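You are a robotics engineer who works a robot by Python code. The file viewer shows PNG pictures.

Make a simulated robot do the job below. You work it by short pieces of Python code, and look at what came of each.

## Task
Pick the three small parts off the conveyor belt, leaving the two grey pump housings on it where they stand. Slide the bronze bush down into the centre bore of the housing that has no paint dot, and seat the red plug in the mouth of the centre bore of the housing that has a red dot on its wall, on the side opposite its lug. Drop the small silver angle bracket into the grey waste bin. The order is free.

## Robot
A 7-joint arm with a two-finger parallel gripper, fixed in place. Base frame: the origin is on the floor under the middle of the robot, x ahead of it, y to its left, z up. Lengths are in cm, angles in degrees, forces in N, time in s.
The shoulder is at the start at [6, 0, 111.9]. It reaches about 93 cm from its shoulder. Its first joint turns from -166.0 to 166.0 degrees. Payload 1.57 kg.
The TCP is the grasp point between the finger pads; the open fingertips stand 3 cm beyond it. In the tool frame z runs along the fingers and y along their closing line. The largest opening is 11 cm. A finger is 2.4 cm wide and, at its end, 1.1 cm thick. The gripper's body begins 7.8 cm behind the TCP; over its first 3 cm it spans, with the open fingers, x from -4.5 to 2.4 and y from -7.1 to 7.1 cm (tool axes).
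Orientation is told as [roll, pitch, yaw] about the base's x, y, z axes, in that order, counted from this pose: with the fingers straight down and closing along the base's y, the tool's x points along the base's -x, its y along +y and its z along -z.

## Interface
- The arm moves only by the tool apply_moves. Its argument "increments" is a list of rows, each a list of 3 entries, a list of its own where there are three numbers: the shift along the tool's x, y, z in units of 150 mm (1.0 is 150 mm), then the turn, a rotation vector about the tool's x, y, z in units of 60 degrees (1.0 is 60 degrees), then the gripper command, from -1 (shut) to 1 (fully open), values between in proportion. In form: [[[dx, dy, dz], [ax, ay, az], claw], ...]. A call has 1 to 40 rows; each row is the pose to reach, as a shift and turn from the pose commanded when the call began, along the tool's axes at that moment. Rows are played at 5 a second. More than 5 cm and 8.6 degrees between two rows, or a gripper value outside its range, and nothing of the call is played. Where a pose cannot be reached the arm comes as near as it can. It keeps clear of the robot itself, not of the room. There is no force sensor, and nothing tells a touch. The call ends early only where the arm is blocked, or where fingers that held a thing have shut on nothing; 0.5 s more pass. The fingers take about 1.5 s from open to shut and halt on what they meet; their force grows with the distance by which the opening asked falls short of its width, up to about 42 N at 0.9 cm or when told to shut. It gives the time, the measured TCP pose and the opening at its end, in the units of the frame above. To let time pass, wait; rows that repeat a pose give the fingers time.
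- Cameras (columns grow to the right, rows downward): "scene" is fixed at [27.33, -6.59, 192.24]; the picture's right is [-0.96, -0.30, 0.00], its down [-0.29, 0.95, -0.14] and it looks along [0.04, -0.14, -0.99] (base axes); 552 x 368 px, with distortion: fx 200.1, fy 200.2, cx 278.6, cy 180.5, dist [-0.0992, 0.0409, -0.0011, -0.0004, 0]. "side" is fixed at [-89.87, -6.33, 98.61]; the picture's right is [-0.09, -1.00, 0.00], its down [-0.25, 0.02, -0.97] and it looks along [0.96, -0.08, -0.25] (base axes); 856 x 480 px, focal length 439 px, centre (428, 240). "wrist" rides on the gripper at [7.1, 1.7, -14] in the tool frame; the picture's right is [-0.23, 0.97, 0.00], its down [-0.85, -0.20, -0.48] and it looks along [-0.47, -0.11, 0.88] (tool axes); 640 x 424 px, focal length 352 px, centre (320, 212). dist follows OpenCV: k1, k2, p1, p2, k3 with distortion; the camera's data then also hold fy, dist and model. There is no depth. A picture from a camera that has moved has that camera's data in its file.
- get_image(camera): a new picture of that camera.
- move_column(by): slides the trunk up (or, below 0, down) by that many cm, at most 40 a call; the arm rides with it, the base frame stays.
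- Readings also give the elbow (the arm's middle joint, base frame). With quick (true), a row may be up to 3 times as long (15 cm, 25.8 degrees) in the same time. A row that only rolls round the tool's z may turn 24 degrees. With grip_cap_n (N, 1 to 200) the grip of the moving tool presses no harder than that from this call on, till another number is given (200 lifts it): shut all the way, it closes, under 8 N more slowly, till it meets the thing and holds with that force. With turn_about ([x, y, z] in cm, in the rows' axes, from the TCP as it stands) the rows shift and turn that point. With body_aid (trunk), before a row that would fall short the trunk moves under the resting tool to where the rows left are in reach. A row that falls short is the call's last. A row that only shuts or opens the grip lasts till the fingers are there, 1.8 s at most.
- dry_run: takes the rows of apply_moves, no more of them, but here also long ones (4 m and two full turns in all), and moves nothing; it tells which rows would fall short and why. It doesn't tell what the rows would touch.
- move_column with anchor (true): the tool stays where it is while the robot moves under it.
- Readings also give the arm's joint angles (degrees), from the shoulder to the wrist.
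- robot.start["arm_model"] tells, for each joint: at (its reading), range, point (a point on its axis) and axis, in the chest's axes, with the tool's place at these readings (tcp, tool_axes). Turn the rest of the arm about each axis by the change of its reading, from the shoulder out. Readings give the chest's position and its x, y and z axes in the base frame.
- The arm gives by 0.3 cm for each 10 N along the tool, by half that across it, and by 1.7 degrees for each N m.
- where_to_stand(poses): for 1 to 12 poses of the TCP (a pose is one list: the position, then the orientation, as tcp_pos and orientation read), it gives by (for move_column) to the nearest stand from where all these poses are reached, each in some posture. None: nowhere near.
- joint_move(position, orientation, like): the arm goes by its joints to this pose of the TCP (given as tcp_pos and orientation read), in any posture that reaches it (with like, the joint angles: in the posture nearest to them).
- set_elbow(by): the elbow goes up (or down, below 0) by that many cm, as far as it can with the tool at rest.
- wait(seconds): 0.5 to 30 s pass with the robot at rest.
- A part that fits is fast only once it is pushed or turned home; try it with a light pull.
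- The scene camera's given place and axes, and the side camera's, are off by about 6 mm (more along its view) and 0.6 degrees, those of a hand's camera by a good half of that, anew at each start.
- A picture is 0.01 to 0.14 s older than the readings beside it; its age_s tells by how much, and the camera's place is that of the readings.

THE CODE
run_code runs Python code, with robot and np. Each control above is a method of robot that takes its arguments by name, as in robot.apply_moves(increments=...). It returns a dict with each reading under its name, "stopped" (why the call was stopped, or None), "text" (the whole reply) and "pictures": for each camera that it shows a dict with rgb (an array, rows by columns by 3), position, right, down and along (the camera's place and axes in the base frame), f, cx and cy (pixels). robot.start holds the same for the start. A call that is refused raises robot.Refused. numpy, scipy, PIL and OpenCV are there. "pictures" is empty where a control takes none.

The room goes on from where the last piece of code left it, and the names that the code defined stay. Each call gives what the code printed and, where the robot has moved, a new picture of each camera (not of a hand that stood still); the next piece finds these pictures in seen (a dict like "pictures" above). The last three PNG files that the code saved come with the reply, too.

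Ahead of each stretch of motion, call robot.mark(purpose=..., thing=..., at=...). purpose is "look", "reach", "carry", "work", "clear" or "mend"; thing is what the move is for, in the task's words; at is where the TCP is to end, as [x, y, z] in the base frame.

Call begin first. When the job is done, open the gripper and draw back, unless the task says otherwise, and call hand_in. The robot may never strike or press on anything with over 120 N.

Request:
begin()

```text
The code runs in /workdir/runs/start0.
time_s: 0.0
tcp_pos: [51.18, -21.79, 107.53]
orientation: [-0.1, 0.0, 0.0]
opening: 10.99
joint angles: [25.6, 12.7, 13.7, 81.2, 0.0, 72.4, -25.5]
elbow: [18.52, -5.77, 139.61]
trunk travel left (down, up): [-52.6, 6.4]
chest position: [-0.07, -0.0, 111.89]
chest axes: [[1.0, -0.0004, 0.0], [0.0004, 1.0, 0.0], [0.0, 0.0, 1.0]]
at 0 s; pictures: scene, wrist, side
```

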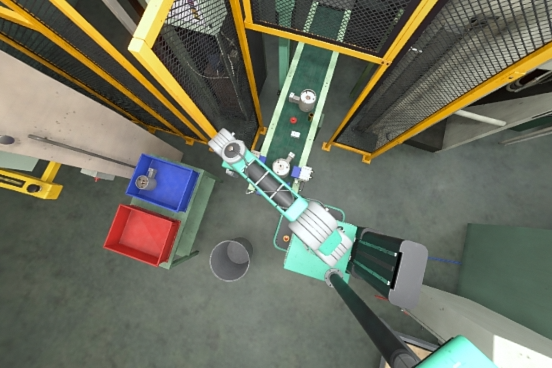

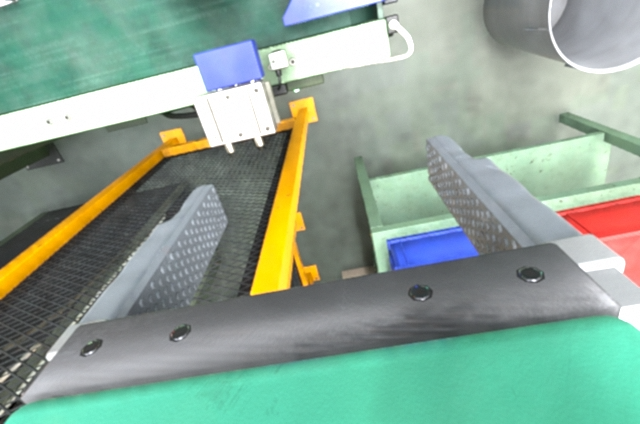

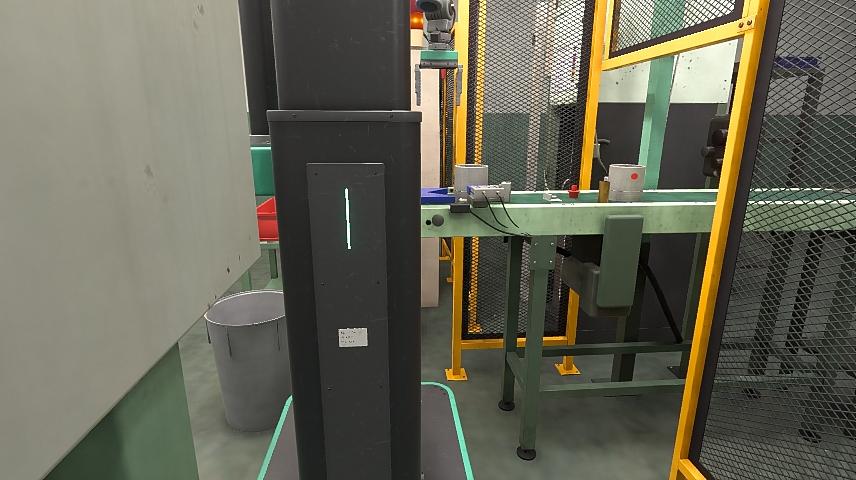

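```python
from PIL import Image
import cv2
s=robot.start
print({k:v for k,v in s.items() if k not in('pictures',)})
for k,p in s['pictures'].items():
    print(k,{a:b for a,b in p.items() if a!='rgb'},p['rgb'].shape)
def crop(p,x0,y0,x1,y1,sc,name):
    im=Image.fromarray(p['rgb'] if isinstance(p,dict) else p).crop((x0,y0,x1,y1))
    im=im.resize((int((x1-x0)*sc),int((y1-y0)*sc)),Image.BICUBIC); im.save(name)
crop(s['pictures']['scene'],240,70,340,200,8,'a.png')
crop(s['pictures']['side'],410,140,680,240,5,'b.png')
```

```text
{'stopped': None, 'text': 'time_s: 0.0\ntcp_pos: [51.18, -21.79, 107.53]\norientation: [-0.1, 0.0, 0.0]\nopening: 10.99\njoint angles: [25.6, 12.7, 13.7, 81.2, 0.0, 72.4, -25.5]\nelbow: [18.52, -5.77, 139.61]\ntrunk travel left (down, up): [-52.6, 6.4]\nchest position: [-0.07, -0.0, 111.89]\nchest axes: [[1.0, -0.0004, 0.0], [0.0004, 1.0, 0.0], [0.0, 0.0, 1.0]]', 'time_s': 0.0, 'tcp_pos': [51.18, -21.79, 107.53], 'orientation': [-0.1, 0.0, 0.0], 'opening': 10.99, 'joint angles': [25.6, 12.7, 13.7, 81.2, 0.0, 72.4, -25.5], 'elbow': [18.52, -5.77, 139.61], 'trunk travel left (down, up)': [-52.6, 6.4], 'chest position': [-0.07, -0.0, 111.89], 'chest axes': [[1.0, -0.0004, 0.0], [0.0004, 1.0, 0.0], [0.0, 0.0, 1.0]], 'arm_model': {'at': [25.57, 12.72, 13.66, 81.2, 0.0, 72.42, -25.55], 'range': [[-164.0, 164.0], [-84.0, 118.0], [-26.0, 95.0], [2.0, 147.0], [-84.0, 84.0], [-115.0, 115.0], [-172.0, 172.0]], 'point': [[6.0, 0.0, -16.4], [6.0, 0.0, 0.01], [9.1, -1.49, 15.26], [18.37, -5.92, 27.63], [44.57, -18.46, 22.32], [51.22, -21.64, 19.98], [51.21, -21.64, 12.98]], 'axis': [[0.0, 0.0, -1.0], [0.4316, 0.902, 0.0], [0.4316, 0.902, 0.0], [0.4316, 0.902, 0.0], [-0.2725, 0.1304, -0.9533], [0.4316, 0.9021, 0.0], [0.0, 0.0, -1.0]], 'slides': [False, False, False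, False, False, False, False], 'tcp': [51.21, -21.63, -4.32], 'tool_axes': [[-1.0, 0.0004, 0.0], [0.0004, 1.0, 0.0], [0.0, 0.0, -1.0]]}}
scene {'position': array([ 27.33,  -6.59, 192.24]), 'right': array([-0.9551, -0.2964,  0.    ]), 'down': array([-0.2933,  0.9451, -0.1441]), 'along': array([ 0.0427, -0.1376, -0.9896]), 'f': 200.1, 'cx': 278.6, 'cy': 180.5, 'fy': 200.2, 'dist': array([-0.0992,  0.0409, -0.0011, -0.0004,  0.    ]), 'model': 'radial', 'age_s': 0.108} (368, 552, 3)
wrist {'position': array([ 44.05, -19.93, 121.49]), 'right': array([ 2.272e-01,  9.739e-01, -1.000e-04]), 'down': array([ 0.855 , -0.1994,  0.4788]), 'along': array([ 0.4662, -0.1088, -0.8779]), 'f': 352.5, 'cx': 320.0, 'cy': 212.0, 'age_s': 0.026} (424, 640, 3)
side {'position': array([-89.87,  -6.33,  98.61]), 'right': array([-0.0867, -0.9962,  0.    ]), 'down': array([-0.2512,  0.0219, -0.9677]), 'along': array([ 0.964 , -0.0839, -0.2522]), 'f': 439.1, 'cx': 428.0, 'cy': 240.0, 'age_s': 0.127} (480, 856, 3)
at 0 s; pictures: a.png, b.png
```

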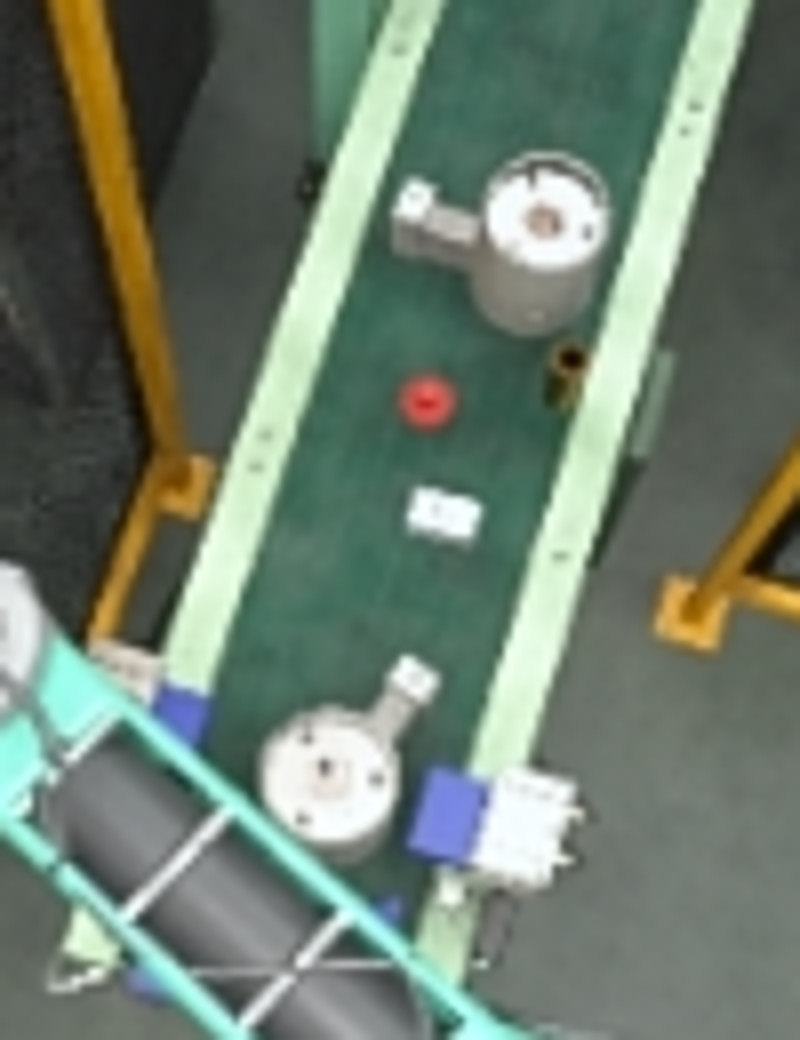

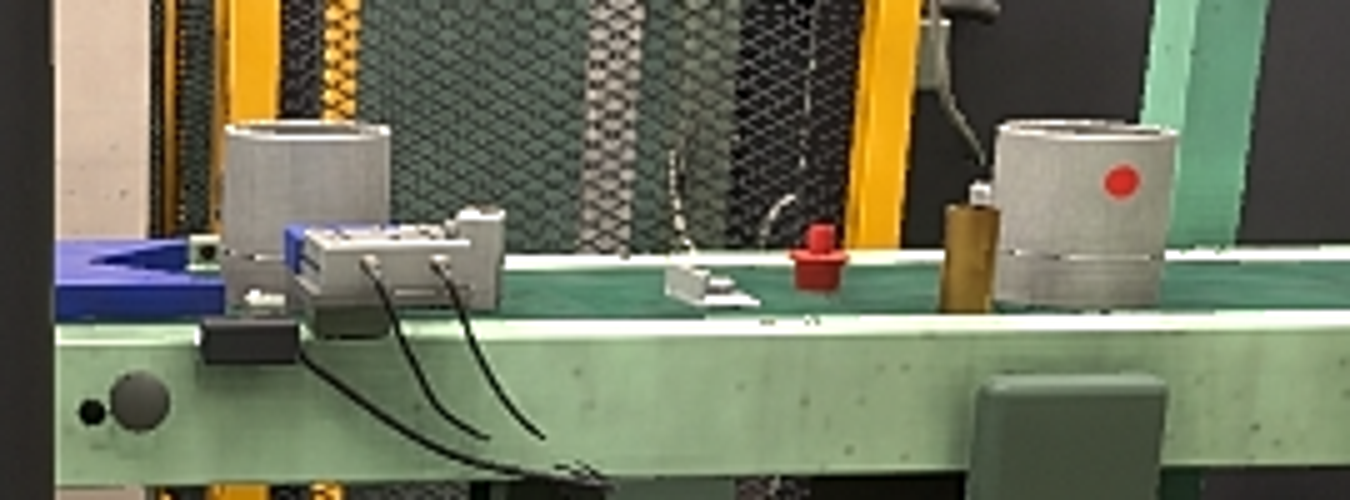

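```python
def ray(p,u,v):
    fy=p.get('fy',p['f'])
    if 'dist' in p and p['dist'] is not None:
        K=np.array([[p['f'],0,p['cx']],[0,fy,p['cy']],[0,0,1.]])
        xy=cv2.undistortPointsIter(np.array([[[u,v]]],float),K,np.array(p['dist'],float),None,None,(3,100,1e-9))[0,0]
    else: xy=((u-p['cx'])/p['f'],(v-p['cy'])/fy)
    d=xy[0]*np.array(p['right'])+xy[1]*np.array(p['down'])+np.array(p['along'])
    return np.array(p['position'],float),d/np.linalg.norm(d)
def proj(p,P):
    P=np.atleast_2d(np.array(P,float))-np.array(p['position'])
    c=np.stack([P@p['right'],P@p['down'],P@p['along']],1)
    fy=p.get('fy',p['f'])
    K=np.array([[p['f'],0,p['cx']],[0,fy,p['cy']],[0,0,1.]])
    d=np.array(p['dist'],float) if 'dist' in p else np.zeros(5)
    return cv2.projectPoints(c,np.zeros(3),np.zeros(3),K,d)[0][:,0]
def onz(p,u,v,z):
    o,d=ray(p,u,v); return o+d*(z-o[2])/d[2]
def tri(*rs):
    A=np.zeros((3,3));b=np.zeros(3)
    for o,d in rs:
        M=np.eye(3)-np.outer(d,d);A+=M;b+=M@o
    X=np.linalg.solve(A,b)
    return X,[round(float(np.linalg.norm(np.cross(X-o,d))),2) for o,d in rs]
np.set_printoptions(precision=2,suppress=True)
S=s['pictures']['scene'];D=s['pictures']['side']
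a=lambda x,y:(240+x/8-.5,70+y/8-.5)
b=lambda x,y:(410+x/5-.5,140+y/5-.5)
for n,pa,pb in [('H dot top',(545,210),(1087,129)),('H plain top',(329,778),(307,129)),('plug top',(428,400),(821,226)),('bush top',(571,358),(972,207)),('bracket',(443,514),(710,290))]:
    print(n,*tri(ray(S,*a(*pa)),ray(D,*b(*pb))))
r=robot.get_image(camera='scene'); print(r['text'])
crop(r['pictures']['scene'],240,70,340,200,8,'a.png')
crop(r['pictures']['scene'],100,100,380,320,4,'b.png')
```

```text
H dot top [ 30.41 -73.15  87.64] [0.17, 0.17]
H plain top [ 32.96 -28.8   87.78] [0.29, 0.29]
plug top [ 34.62 -59.62  81.68] [0.43, 0.43]
bush top [ 25.56 -64.49  83.96] [0.08, 0.08]
bracket [ 31.28 -52.27  78.66] [0.08, 0.08]
taken
at 0 s; pictures: a.png, b.png
```

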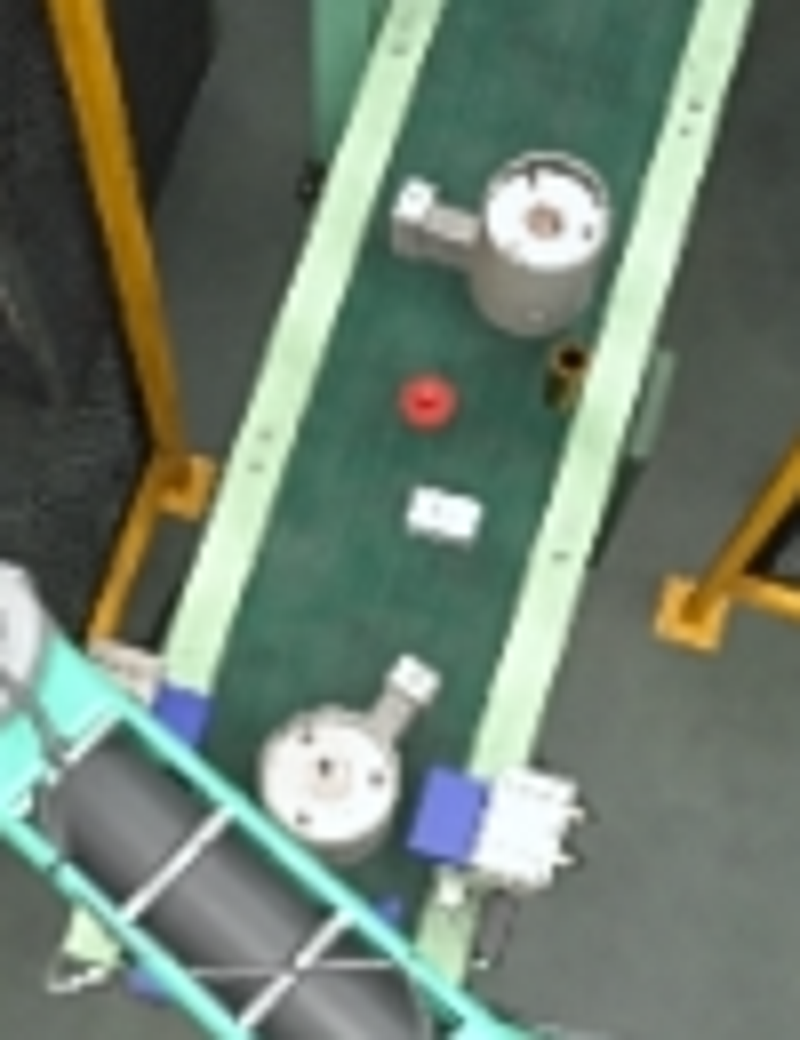

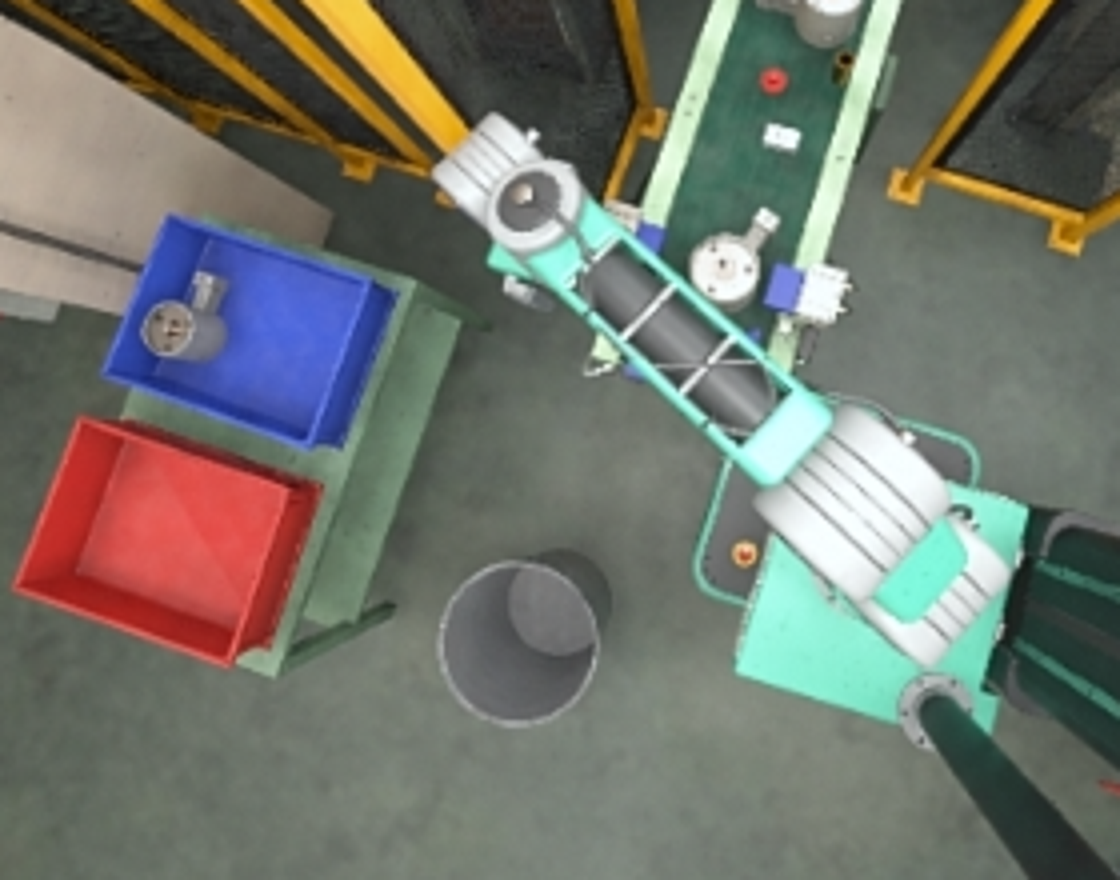

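```python
for n,pa,pb in [('bar far',(247,25),(603,66)),('bar near',(385,62),(752,28))]:
    print(n,*tri(ray(S,*pa),ray(D,*pb)))
for n,uv in [('foot1',(263,131)),('foot2',(326.5,146.5)),('foot3',(366.5,159)),('foot4',(211,150)),('foot5',(190,141))]:
    print(n,onz(S,*uv,0))
for n,uv in [('f',(456,375)),('f',(568,369))]: print(n,onz(D,*uv,0))
print('bin',tri(ray(S,229.5,260.5),ray(D,256,308)))
for z in (35,40,45): print(z,[onz(S,*uv,z) for uv in [(209.5,260.5),(249.5,260.5),(229.5,240),(229.5,281)]])
print('post top',onz(S,140,45,150),onz(S,140,45,160))
crop(D,520,150,660,220,10,'b.png')
crop(D,400,0,856,300,3,'a.png')
crop(S,100,0,450,180,4,'c.png')
```

```text
bar far [ 64.6  -79.66 118.21] [0.19, 0.19]
bar near [  1.62 -80.48 117.74] [0.17, 0.17]
foot1 [ 65.73 -77.01   0.  ]
foot2 [ -0.1  -80.48  -0.  ]
foot3 [-42.39 -80.35   0.  ]
foot4 [109.72 -42.73   0.  ]
foot5 [134.12 -45.37   0.  ]
f [ 68.21 -31.57   0.  ]
f [ 68.67 -78.95   0.  ]
bin (array([51.04, 39.78, 39.65]), [0.6, 0.6])
35 [array([66.44, 46.73, 35.  ]), array([37.03, 37.07, 35.  ]), array([56.55, 27.11, 35.  ]), array([46.87, 56.42, 35.  ])]
40 [array([65.19, 45.04, 40.  ]), array([36.72, 35.68, 40.  ]), array([55.62, 26.04, 40.  ]), array([46.24, 54.41, 40.  ])]
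45 [array([63.95, 43.34, 45.  ]), array([36.41, 34.29, 45.  ]), array([54.69, 24.97, 45.  ]), array([45.62, 52.41, 45.  ])]
post top [ 72.79 -35.05 150.  ] [ 62.03 -28.31 160.  ]
at 0 s; pictures: b.png, a.png, c.png
```

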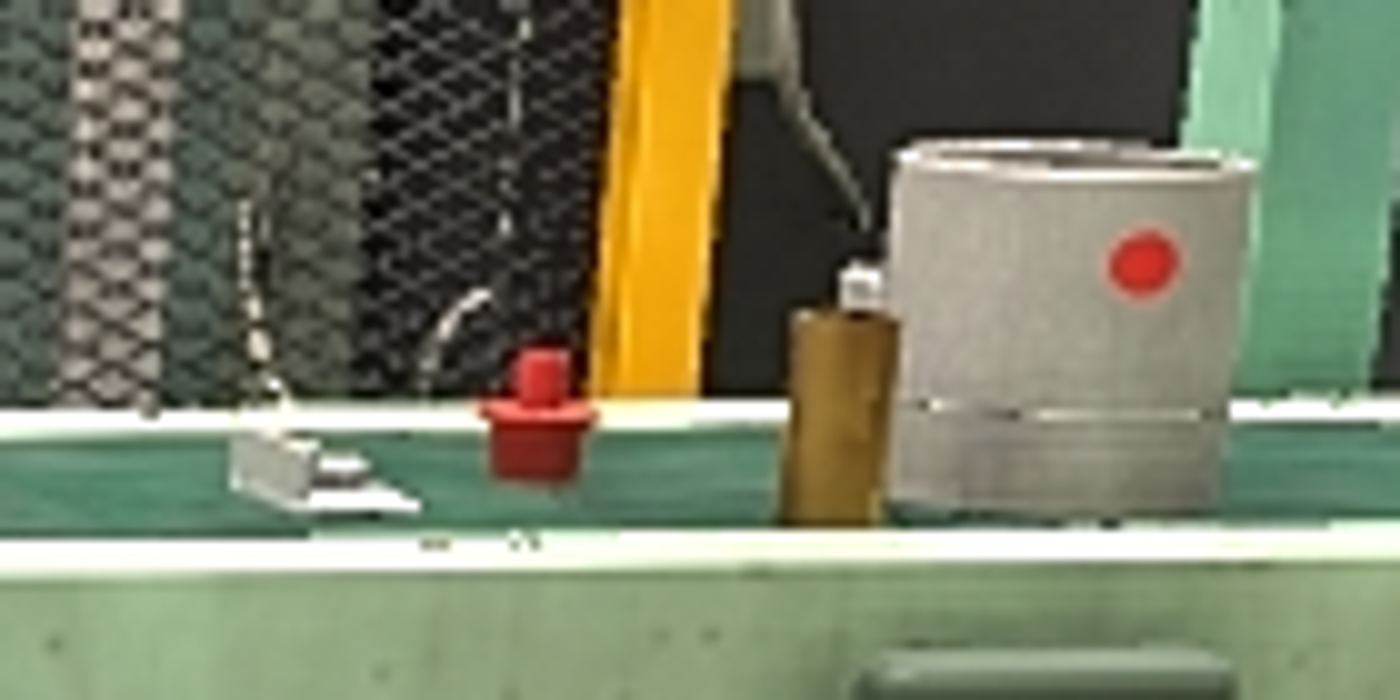

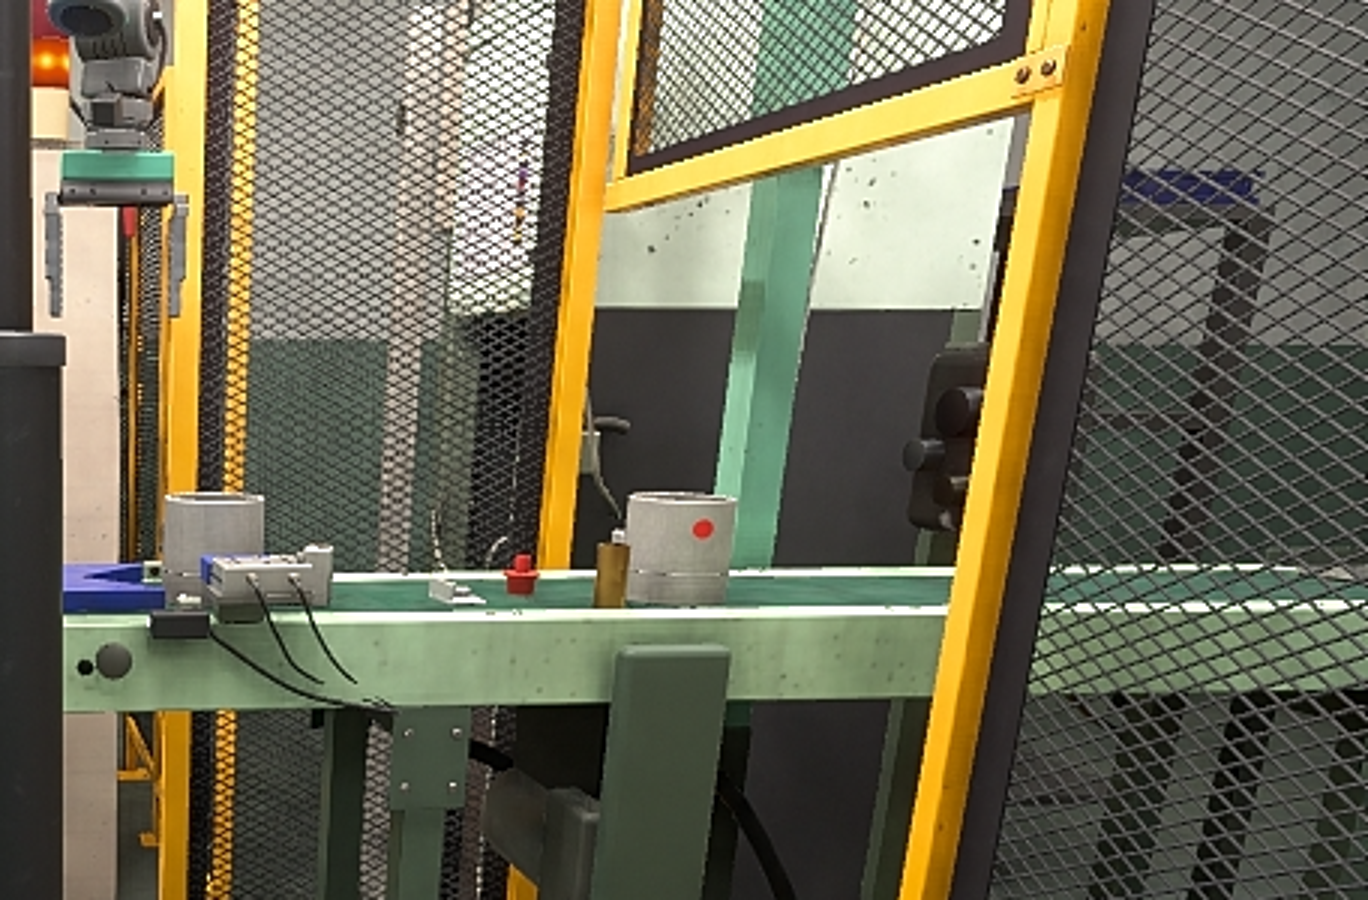

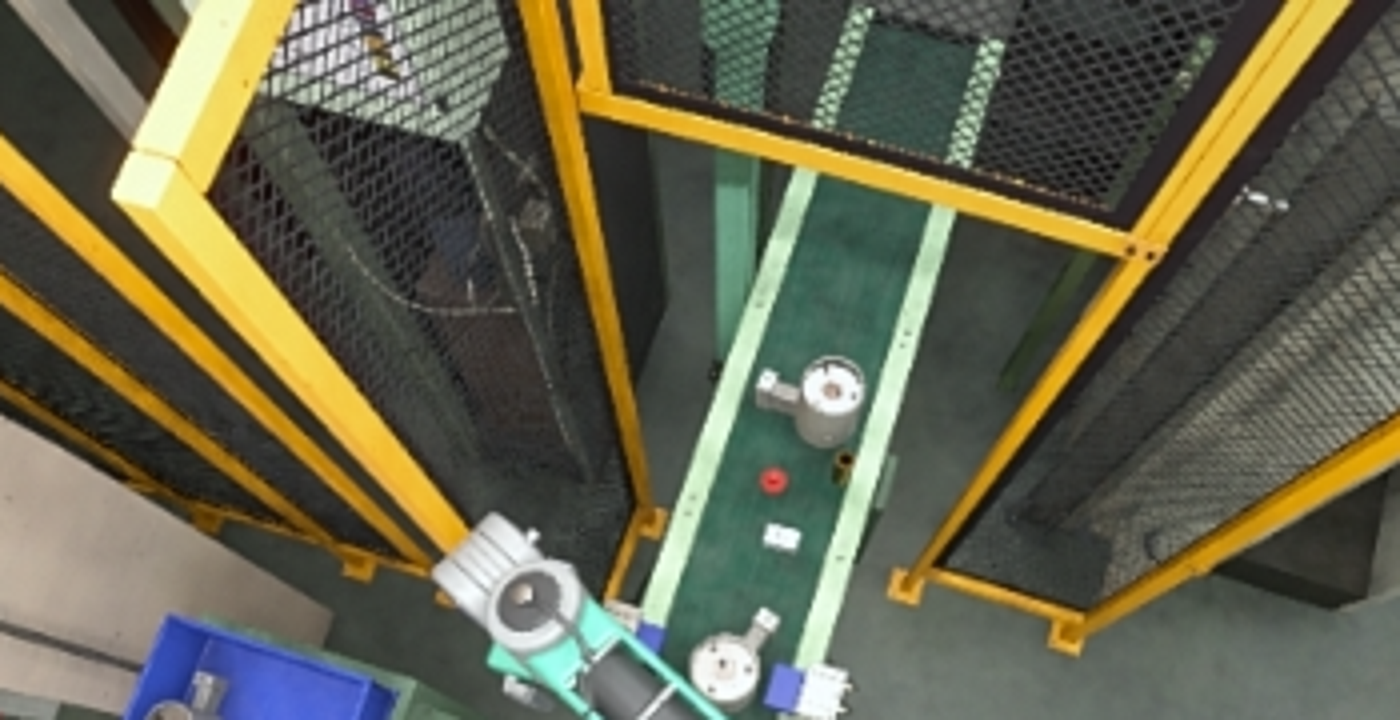

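```python
from PIL import ImageDraw
def view(p,x0,y0,x1,y1,sc,name,curves=(),pts=(),gamma=1):
    rgb=p['rgb']
    if gamma!=1: rgb=(255*(rgb/255.)**gamma).astype(np.uint8)
    im=Image.fromarray(rgb).crop((x0,y0,x1,y1))
    im=im.resize((int((x1-x0)*sc),int((y1-y0)*sc)),Image.BICUBIC); d=ImageDraw.Draw(im)
    cols=['red','blue','magenta','yellow','cyan','lime','orange']
    for i,c in enumerate(curves):
        uv=(proj(p,c)+.5-[x0,y0])*sc
        d.line([tuple(q) for q in uv],fill=cols[i%7],width=1)
    for i,c in enumerate(pts):
        c=np.array(c,float)
        q=((proj(p,c)[0] if len(c)==3 else c)+.5-[x0,y0])*sc
        d.ellipse([q[0]-2,q[1]-2,q[0]+2,q[1]+2],outline='red')
    im.save(name)
def circ(c,r,n=(0,0,1),N=73):
    n=np.array(n,float);n/=np.linalg.norm(n)
    e1=np.cross([0,1,0] if abs(n[2])>.9 else [0,0,1],n);e1/=np.linalg.norm(e1);e2=np.cross(n,e1)
    t=np.linspace(0,2*np.pi,N)
    return np.array(c)+r*(np.outer(np.cos(t),e1)+np.outer(np.sin(t),e2))
J6=np.array([51.15,-21.64,131.87]);ax=np.array([.4316,.902,0])
cs=[circ(J6+ax*k,r,ax) for k,r in[(-3,3.5),(3,3.5)]]
view(S,190,110,270,190,10,'a.png',cs,[J6])
view(D,400,0,480,120,8,'b.png',cs,[J6,[51.18,-21.79,107.53],[51.18,-21.79-5.5,104.53],[51.18,-21.79+5.5,104.53]])
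bars=[np.array([[x,y,z] for x in np.linspace(2,64,20)]) for y,z in[(-78,116),(-78,120),(-82,120),(-82,116)]]
view(S,230,0,400,80,8,'c.png',bars)
```

```text
at 0 s; pictures: a.png, b.png, c.png
```

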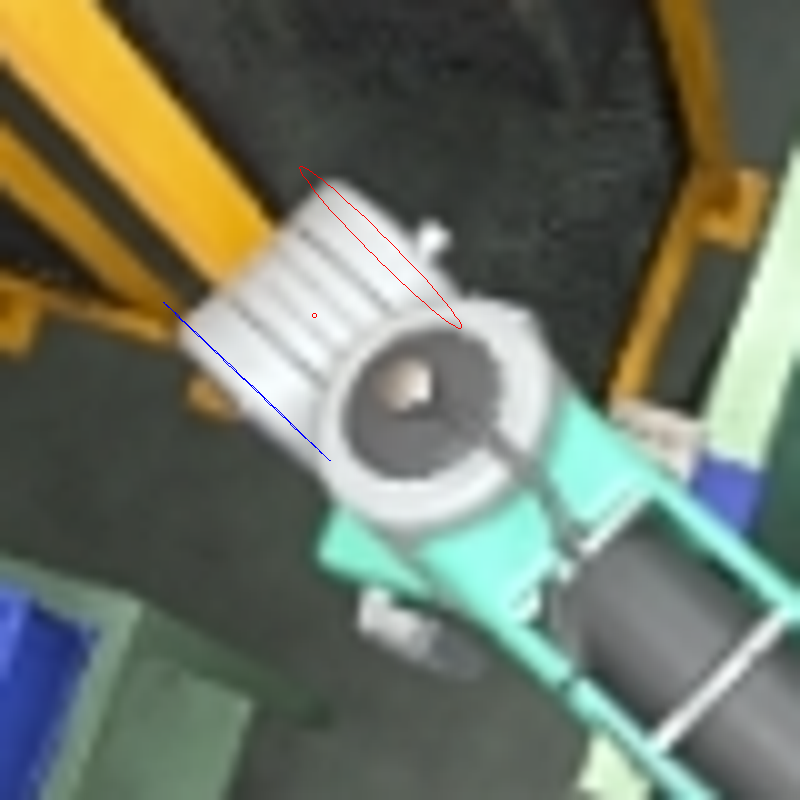

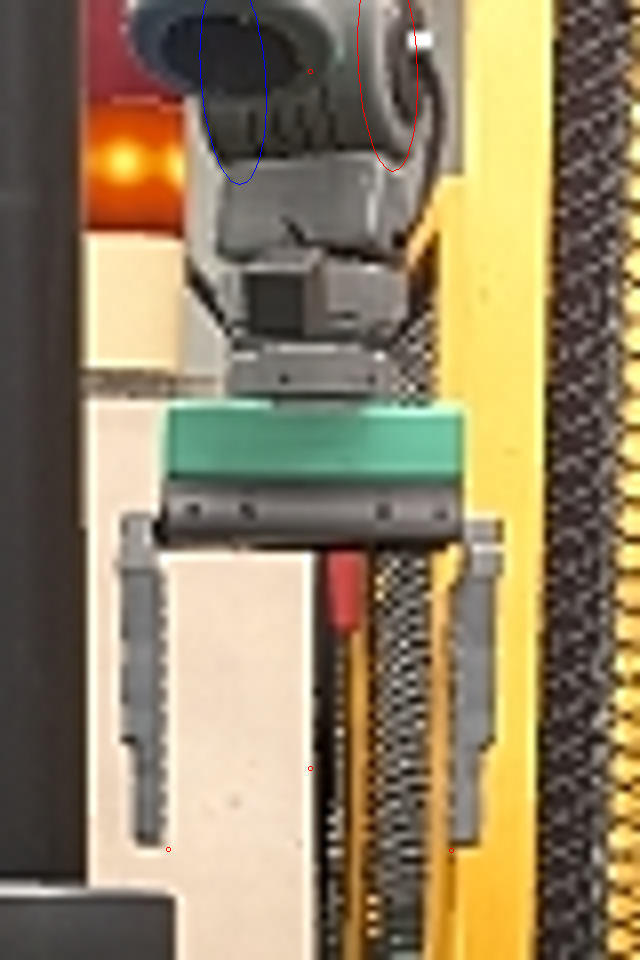

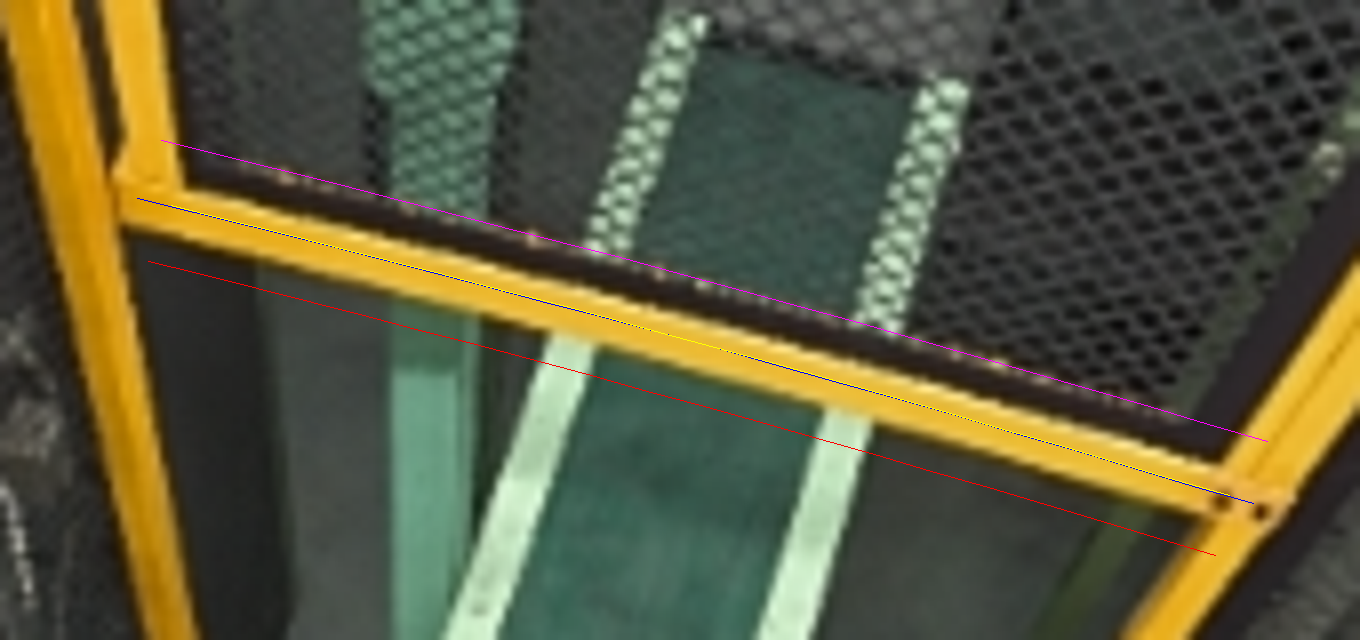

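```python
from scipy.spatial.transform import Rotation as Ro, Slerp
R0=np.diag([-1.,1,-1])
def RM(o): return Ro.from_euler('xyz',o,degrees=True).as_matrix()@R0
def claw(w): return float(np.clip(w/11*2-1,-1,1))
cmd={'p':np.array([51.16,-21.72,107.55]),'R':RM([0,0,0]),'w':11.}
def row(p,R,w):
    return [list(map(float,cmd['R'].T@(np.array(p)-cmd['p'])/15)),list(map(float,Ro.from_matrix(cmd['R'].T@R).as_rotvec(degrees=True)/60)),claw(w)]
poses=[([40,-46,100],-55),([34.6,-59.6,83],-70),([30.4,-73.1,95],-70),([30.4,-73.1,90],-70),([25.6,-64.5,84],-61),([33,-28.8,98],-50),([33,-28.8,90],-50),([31.3,-52.3,81],-80),([35,-30,100],-40),([51,40,60],20)]
r=robot.dry_run(increments=[row(p,RM([0,0,y]),5) for p,y in poses]);print(r['text'])
print(robot.where_to_stand(poses=[list(p)+[0,0,y] for p,y in poses])['text'])
```

```text
would fall short: row 3, 4, 5 (row 3: the arm is stretched; short by 13.4 cm and 0.0 degrees; another posture of the arm reaches the last pose; with body_aid the robot looks for a place from which the rows are in reach)
by: None
at 0 s; pictures: scene, wrist, side
```

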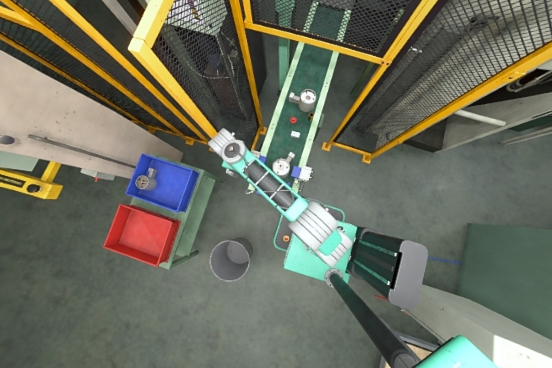

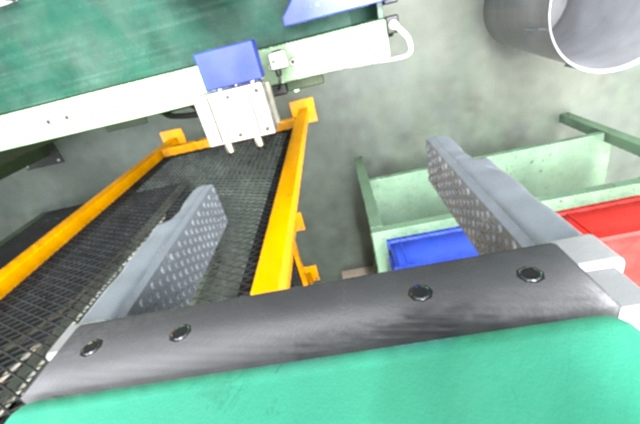

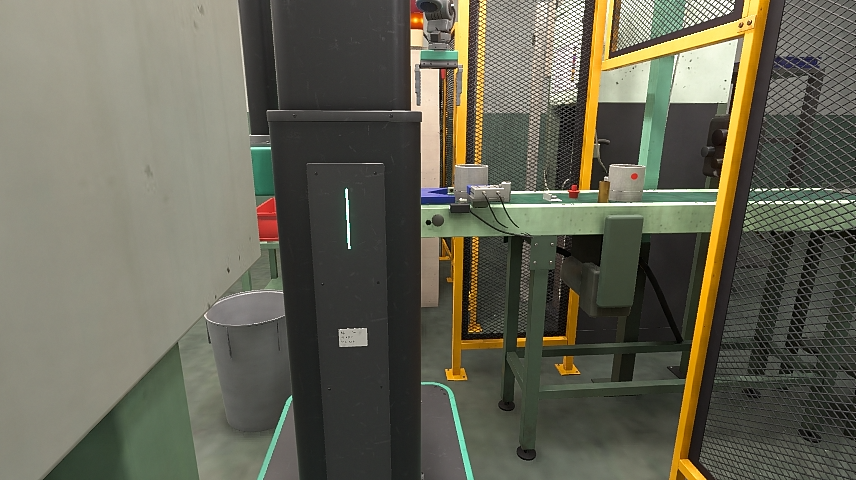

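```python
am=s['arm_model']
def fk(q,chest=(-0.07,0,111.89),allp=False):
    R=np.eye(3);t=np.zeros(3);pts=[]
    for i in range(7):
        a_=np.array(am['axis'][i]);p_=np.array(am['point'][i])
        pts.append(R@p_+t+chest)
        Ri=Ro.from_rotvec(a_/np.linalg.norm(a_)*np.radians(q[i]-am['at'][i])).as_matrix()
        t=t+R@(p_-Ri@p_);R=R@Ri
    P=R@np.array(am['tcp'])+t+chest;T=R@np.array(am['tool_axes']).T
    return (P,T,np.array(pts)) if allp else (P,T)
print(fk([90,90,0,2,0,0,0],allp=True))
print(fk([0,0,0,0,0,0,0],allp=True))
for p,y in [([30.4,-73.1,95],-71),([30.4,-73.1,90],-71),([25.6,-64.5,84],-73),([25.6,-64.5,97],-73),([34.6,-59.6,83],-65),([34.6,-59.6,95],-65)]:
    for t in (0,10,20,25,30,35,40):
        R=RM([0,-t,y]); tip=np.array(p)-[0,0,2.2]; q=tip-R[:,2]*2.2
        r=robot.dry_run(increments=[row(q,R,5)])
        w=robot.where_to_stand(poses=[list(map(float,q))+[0,-t,y]])
        print(p,t,R[:,2],r['text'][:100],w['text'])
        if 'short' not in r['text']: break
```

```text
(array([  5.93, -92.7 , 109.75]), array([[ 0.  ,  1.  ,  0.  ],
       [ 0.03,  0.  , -1.  ],
       [-1.  ,  0.  , -0.03]]), array([[  5.93,   0.  ,  95.49],
       [  5.93,   0.  , 111.9 ],
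       [  5.92, -15.63, 111.9 ],
       [  5.93, -31.28, 108.19],
       [  5.93, -60.69, 110.88],
       [  5.93, -68.41, 110.61],
       [  5.92, -75.41, 110.35]]))
(array([  5.94,   0.  , 204.51]), array([[ 1., -0.,  0.],
       [ 0.,  1.,  0.],
       [-0., -0.,  1.]]), array([[  5.93,   0.  ,  95.49],
       [  5.93,   0.  , 111.9 ],
       [  5.93,  -0.01, 127.53],
       [  9.64,  -0.  , 143.18],
       [  5.92,  -0.  , 172.47],
       [  5.93,  -0.  , 180.21],
       [  5.94,  -0.01, 187.21]]))
[30.4, -73.1, 95] 0 [ 0.  0. -1.] would fall short: row 1 (row 1: the arm is stretched; short by 12.2 cm and 16.0 degrees; no clear po by: None
[30.4, -73.1, 95] 10 [ 0.06 -0.16 -0.98] would fall short: row 1 (row 1: the arm is stretched; short by 5.9 cm and 7.0 degrees; no clear post by: None
[30.4, -73.1, 95] 20 [ 0.11 -0.32 -0.94] every row is in reach by: None
[30.4, -73.1, 90] 0 [ 0.  0. -1.] would fall short: row 1 (row 1: the arm is stretched; short by 11.8 cm and 15.0 degrees; no clear po by: None
[30.4, -73.1, 90] 10 [ 0.06 -0.16 -0.98] would fall short: row 1 (row 1: the arm is stretched; short by 5.3 cm and 7.0 degrees; no clear post by: None
[30.4, -73.1, 90] 20 [ 0.11 -0.32 -0.94] every row is in reach by: None
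[25.6, -64.5, 84] 0 [ 0.  0. -1.] every row is in reach by: None
[25.6, -64.5, 97] 0 [ 0.  0. -1.] every row is in reach by: None
[34.6, -59.6, 83] 0 [ 0.  0. -1.] every row is in reach by: None
[34.6, -59.6, 95] 0 [ 0.  0. -1.] every row is in reach by: None
at 0 s; pictures: scene, wrist, side
```

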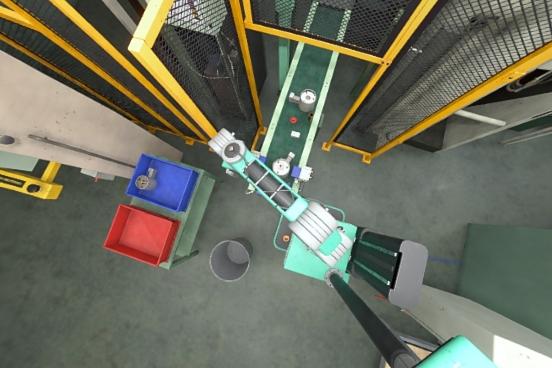

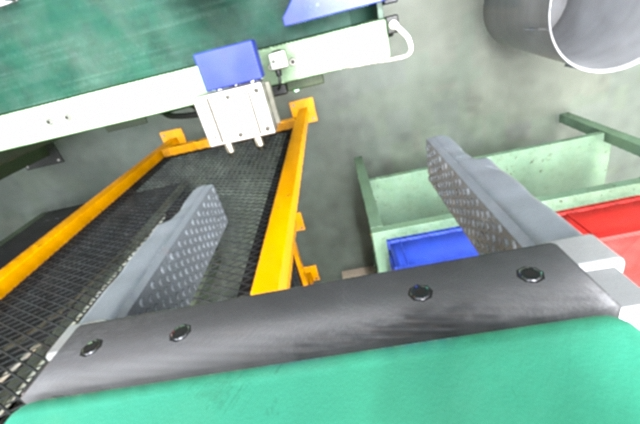

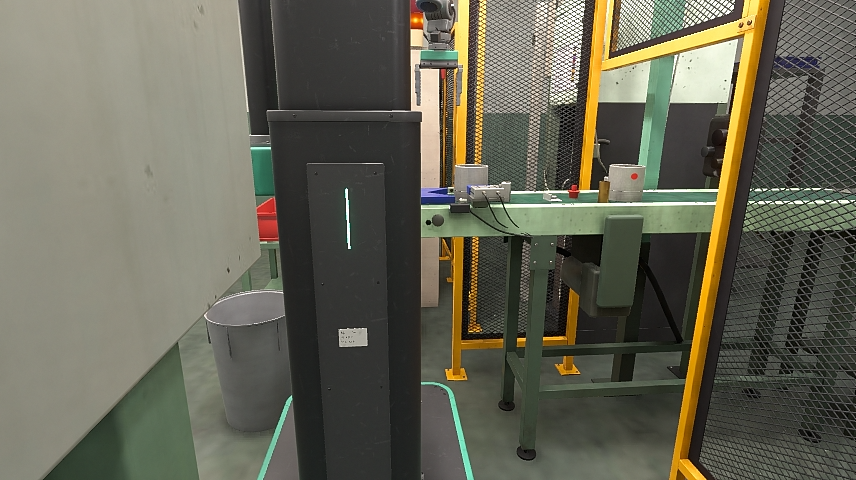

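```python
log=[]
def plan(wps,v=3.6,wdeg=7.0,nmin=3):
    """wps: list of (p,R,w); smooth path with rounded corners"""
    P=[cmd['p']]+[np.array(a[0],float) for a in wps];Rs=[cmd['R']]+[a[1] for a in wps];W=[cmd['w']]+[a[2] for a in wps]
    L=[max(np.linalg.norm(P[i+1]-P[i])/v,np.degrees(Ro.from_matrix(Rs[i].T@Rs[i+1]).magnitude())/wdeg,1e-3) for i in range(len(wps))]
    c=np.r_[0,np.cumsum(L)];sl=Slerp(c,Ro.from_matrix(np.array(Rs)))
    n=max(nmin,int(np.ceil(c[-1]+2)))
    wt=np.array([min(1,(i+1)/3,(n-i)/3) for i in range(n)]);u=np.cumsum(wt)/wt.sum()*c[-1];u[-1]=c[-1]
    P=np.array(P)
    return [(np.array([np.interp(t,c,P[:,k]) for k in range(3)]),sl(min(t,c[-1])).as_matrix(),float(np.interp(t,c,W))) for t in u]
def play(ps,**kw):
    r=robot.apply_moves(increments=[row(*q) for q in ps],**kw)
    cmd['p'],cmd['R'],cmd['w']=np.array(ps[-1][0],float),ps[-1][1],ps[-1][2]
    r['cmd']=dict(cmd);log.append(r)
    print(len(log)-1,r['text'],'\nstopped',r['stopped'],'cmd',cmd['p'],Ro.from_matrix(cmd['R']@R0).as_euler('xyz',degrees=True))
    return r
robot.mark(purpose='reach',thing='red plug',at=[34.3,-58.7,82.8])
r=play(plan([([39,-43,98],RM([0,-12,-55]),11)]))
print(r['pictures'].keys())
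```

```text
0 time_s: 2.8
tcp_pos: [39.13, -43.01, 97.91]
orientation: [-0.1, -11.8, -55.0]
opening: 10.99
joint angles: [51.9, 13.7, 21.2, 86.6, 1.1, 46.8, 2.2]
elbow: [15.59, -12.35, 137.88]
joints allow a turn about the tool's z of: [170.0, -170.0]
trunk travel left (down, up): [-52.6, 6.4]
chest position: [-0.07, -0.01, 111.89]
chest axes: [[1.0, 0.0, 0.0], [0.0, 1.0, 0.0001], [0.0, -0.0001, 1.0]] 
stopped None cmd [ 39. -43.  98.] [ -0. -12. -55.]
dict_keys([])
at 3 s; pictures: scene, wrist, side
```

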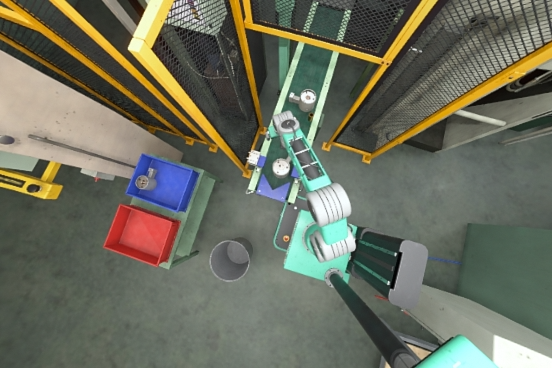

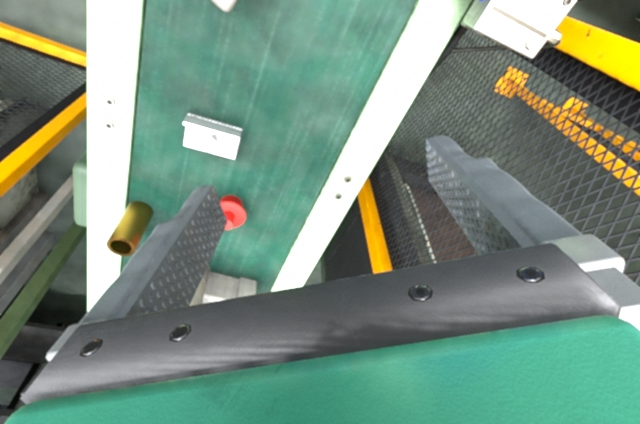

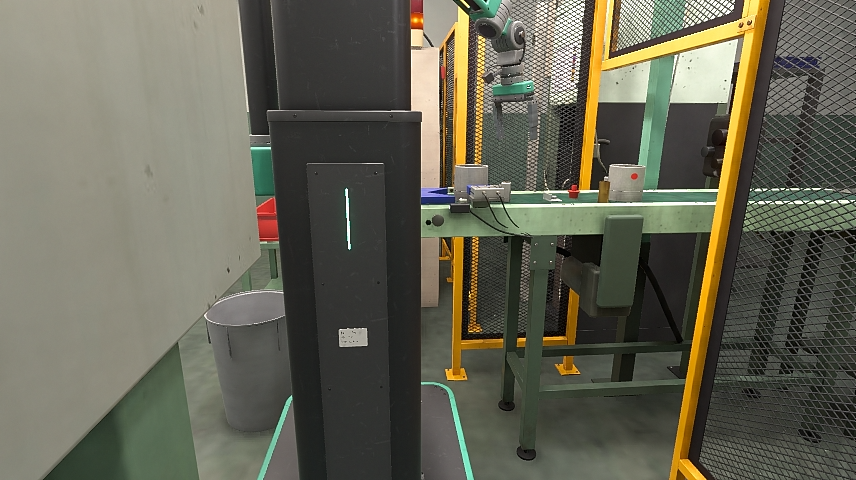

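```python
views={0:dict(s['pictures'],r=s),1:dict(seen,r=log[-1])}
W1=seen['wrist'];print({a:b for a,b in W1.items() if a!='rgb'})
view(W1,90,90,290,310,5,'a.png',pts=[[34.62,-59.62,81.68],[25.56,-64.49,83.96],[31.28,-52.27,78.66]])
view(W1,205,185,260,240,16,'b.png')
view(S,283,110,304,131,40,'c.png')
```

```text
{'position': array([ 34.75, -33.76, 110.14]), 'right': array([0.93, 0.38, 0.04]), 'down': array([ 0.26, -0.72,  0.64]), 'along': array([ 0.27, -0.58, -0.76]), 'f': 352.5, 'cx': 320.0, 'cy': 212.0, 'age_s': 0.05}
at 3 s; pictures: a.png, b.png, c.png
```

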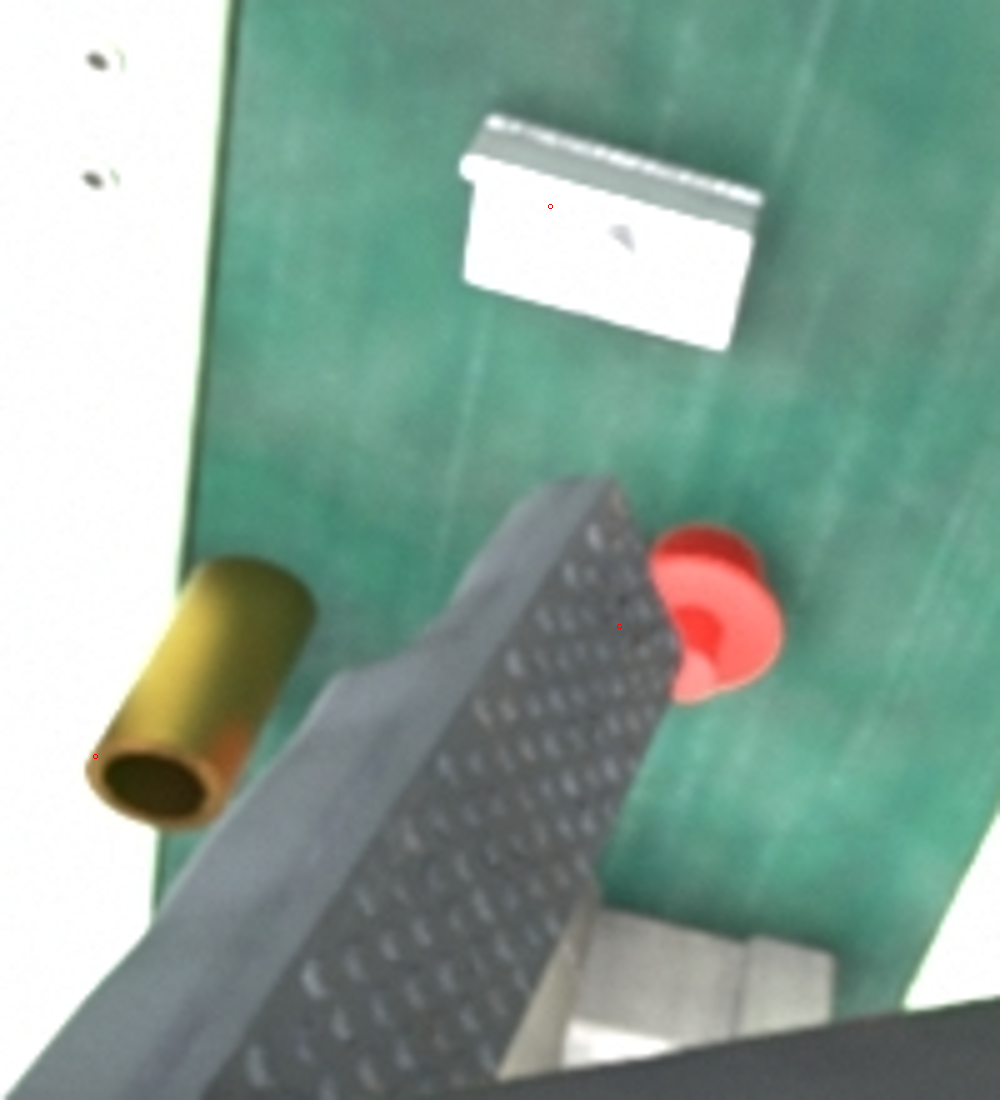

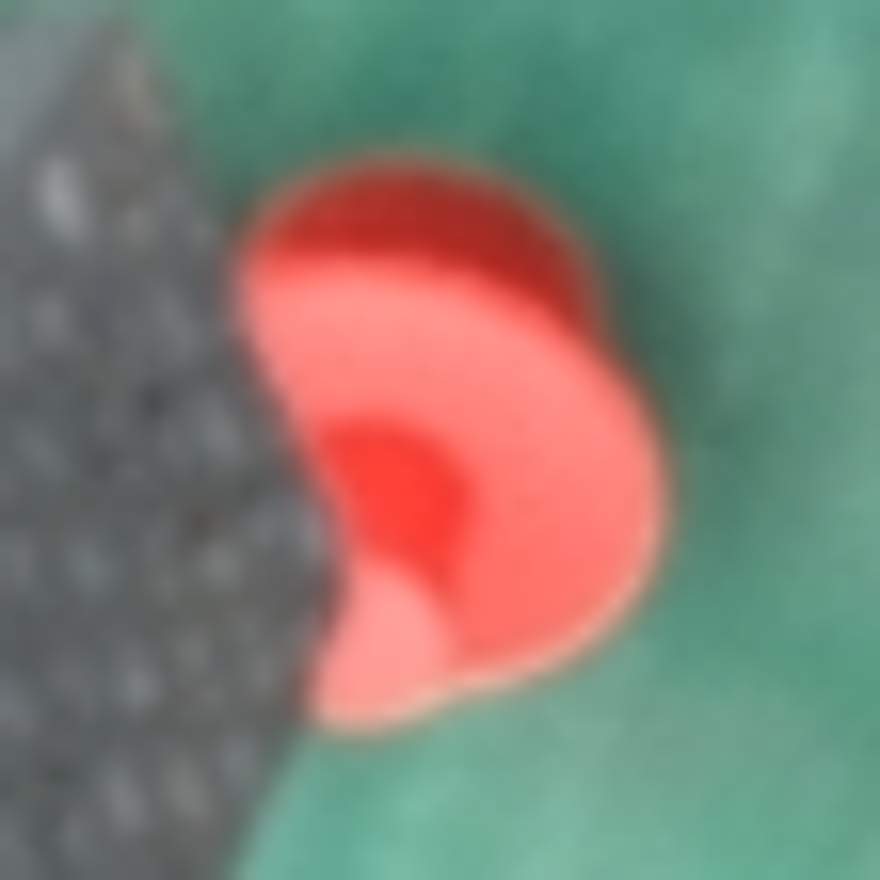

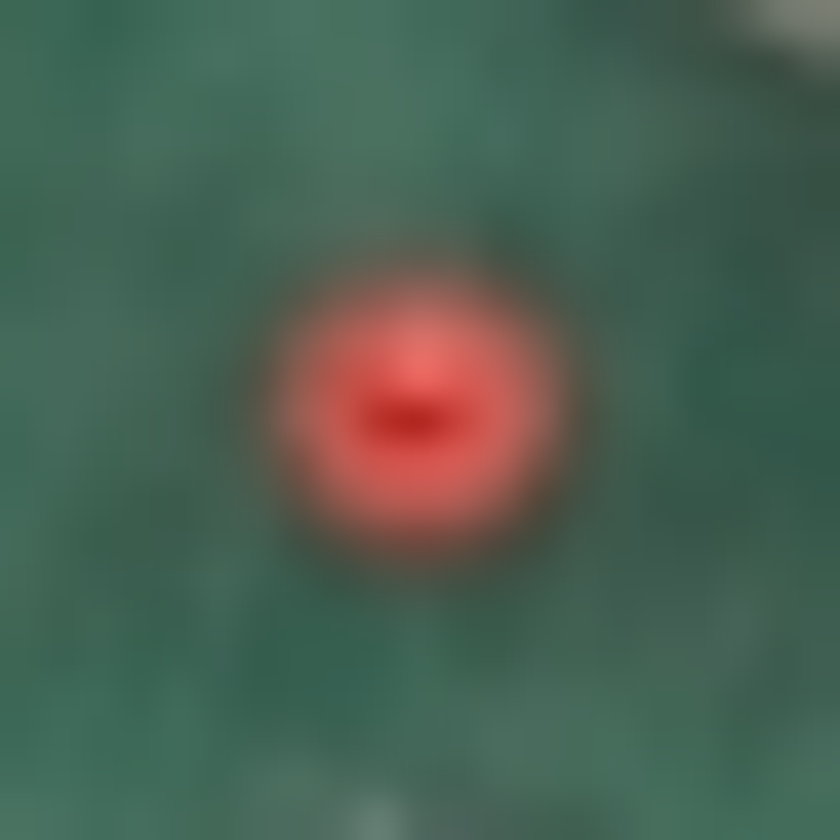

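```python
W0=s['pictures']['wrist']
def toolcam(v):
    p=v['wrist'];R=RM(v['r']['orientation']);t=np.array(v['r']['tcp_pos'])
    return dict(p,position=R.T@(p['position']-t),right=R.T@p['right'],down=R.T@p['down'],along=R.T@p['along'])
np.set_printoptions(precision=3)
for k in (0,1):
    T=toolcam(views[k]);print(T['position'],T['right'],T['down'],T['along'])
T=toolcam(views[0])
def fing(w,sg): return np.array([[1.2,sg*w/2,-4],[1.2,sg*w/2,3],[-1.2,sg*w/2,3],[-1.2,sg*w/2,-4]])
view(T,150,165,250,265,9,'a.png',[fing(10.99,-1)])
view(T,410,120,510,220,9,'b.png',[fing(10.99,1)])
view(seen['side'],470,0,560,160,7,'c.png',[ (RM(log[0]['orientation'])@fing(10.99,sg).T).T+log[0]['tcp_pos'] for sg in(-1,1)])
```

```text
[  7.13    1.836 -13.963] [-0.227  0.974 -0.002] [-0.855 -0.2   -0.478] [-0.466 -0.107  0.878]
[  7.375   1.693 -14.038] [-0.227  0.974 -0.   ] [-0.856 -0.199 -0.478] [-0.465 -0.108  0.879]
at 3 s; pictures: a.png, b.png, c.png
```

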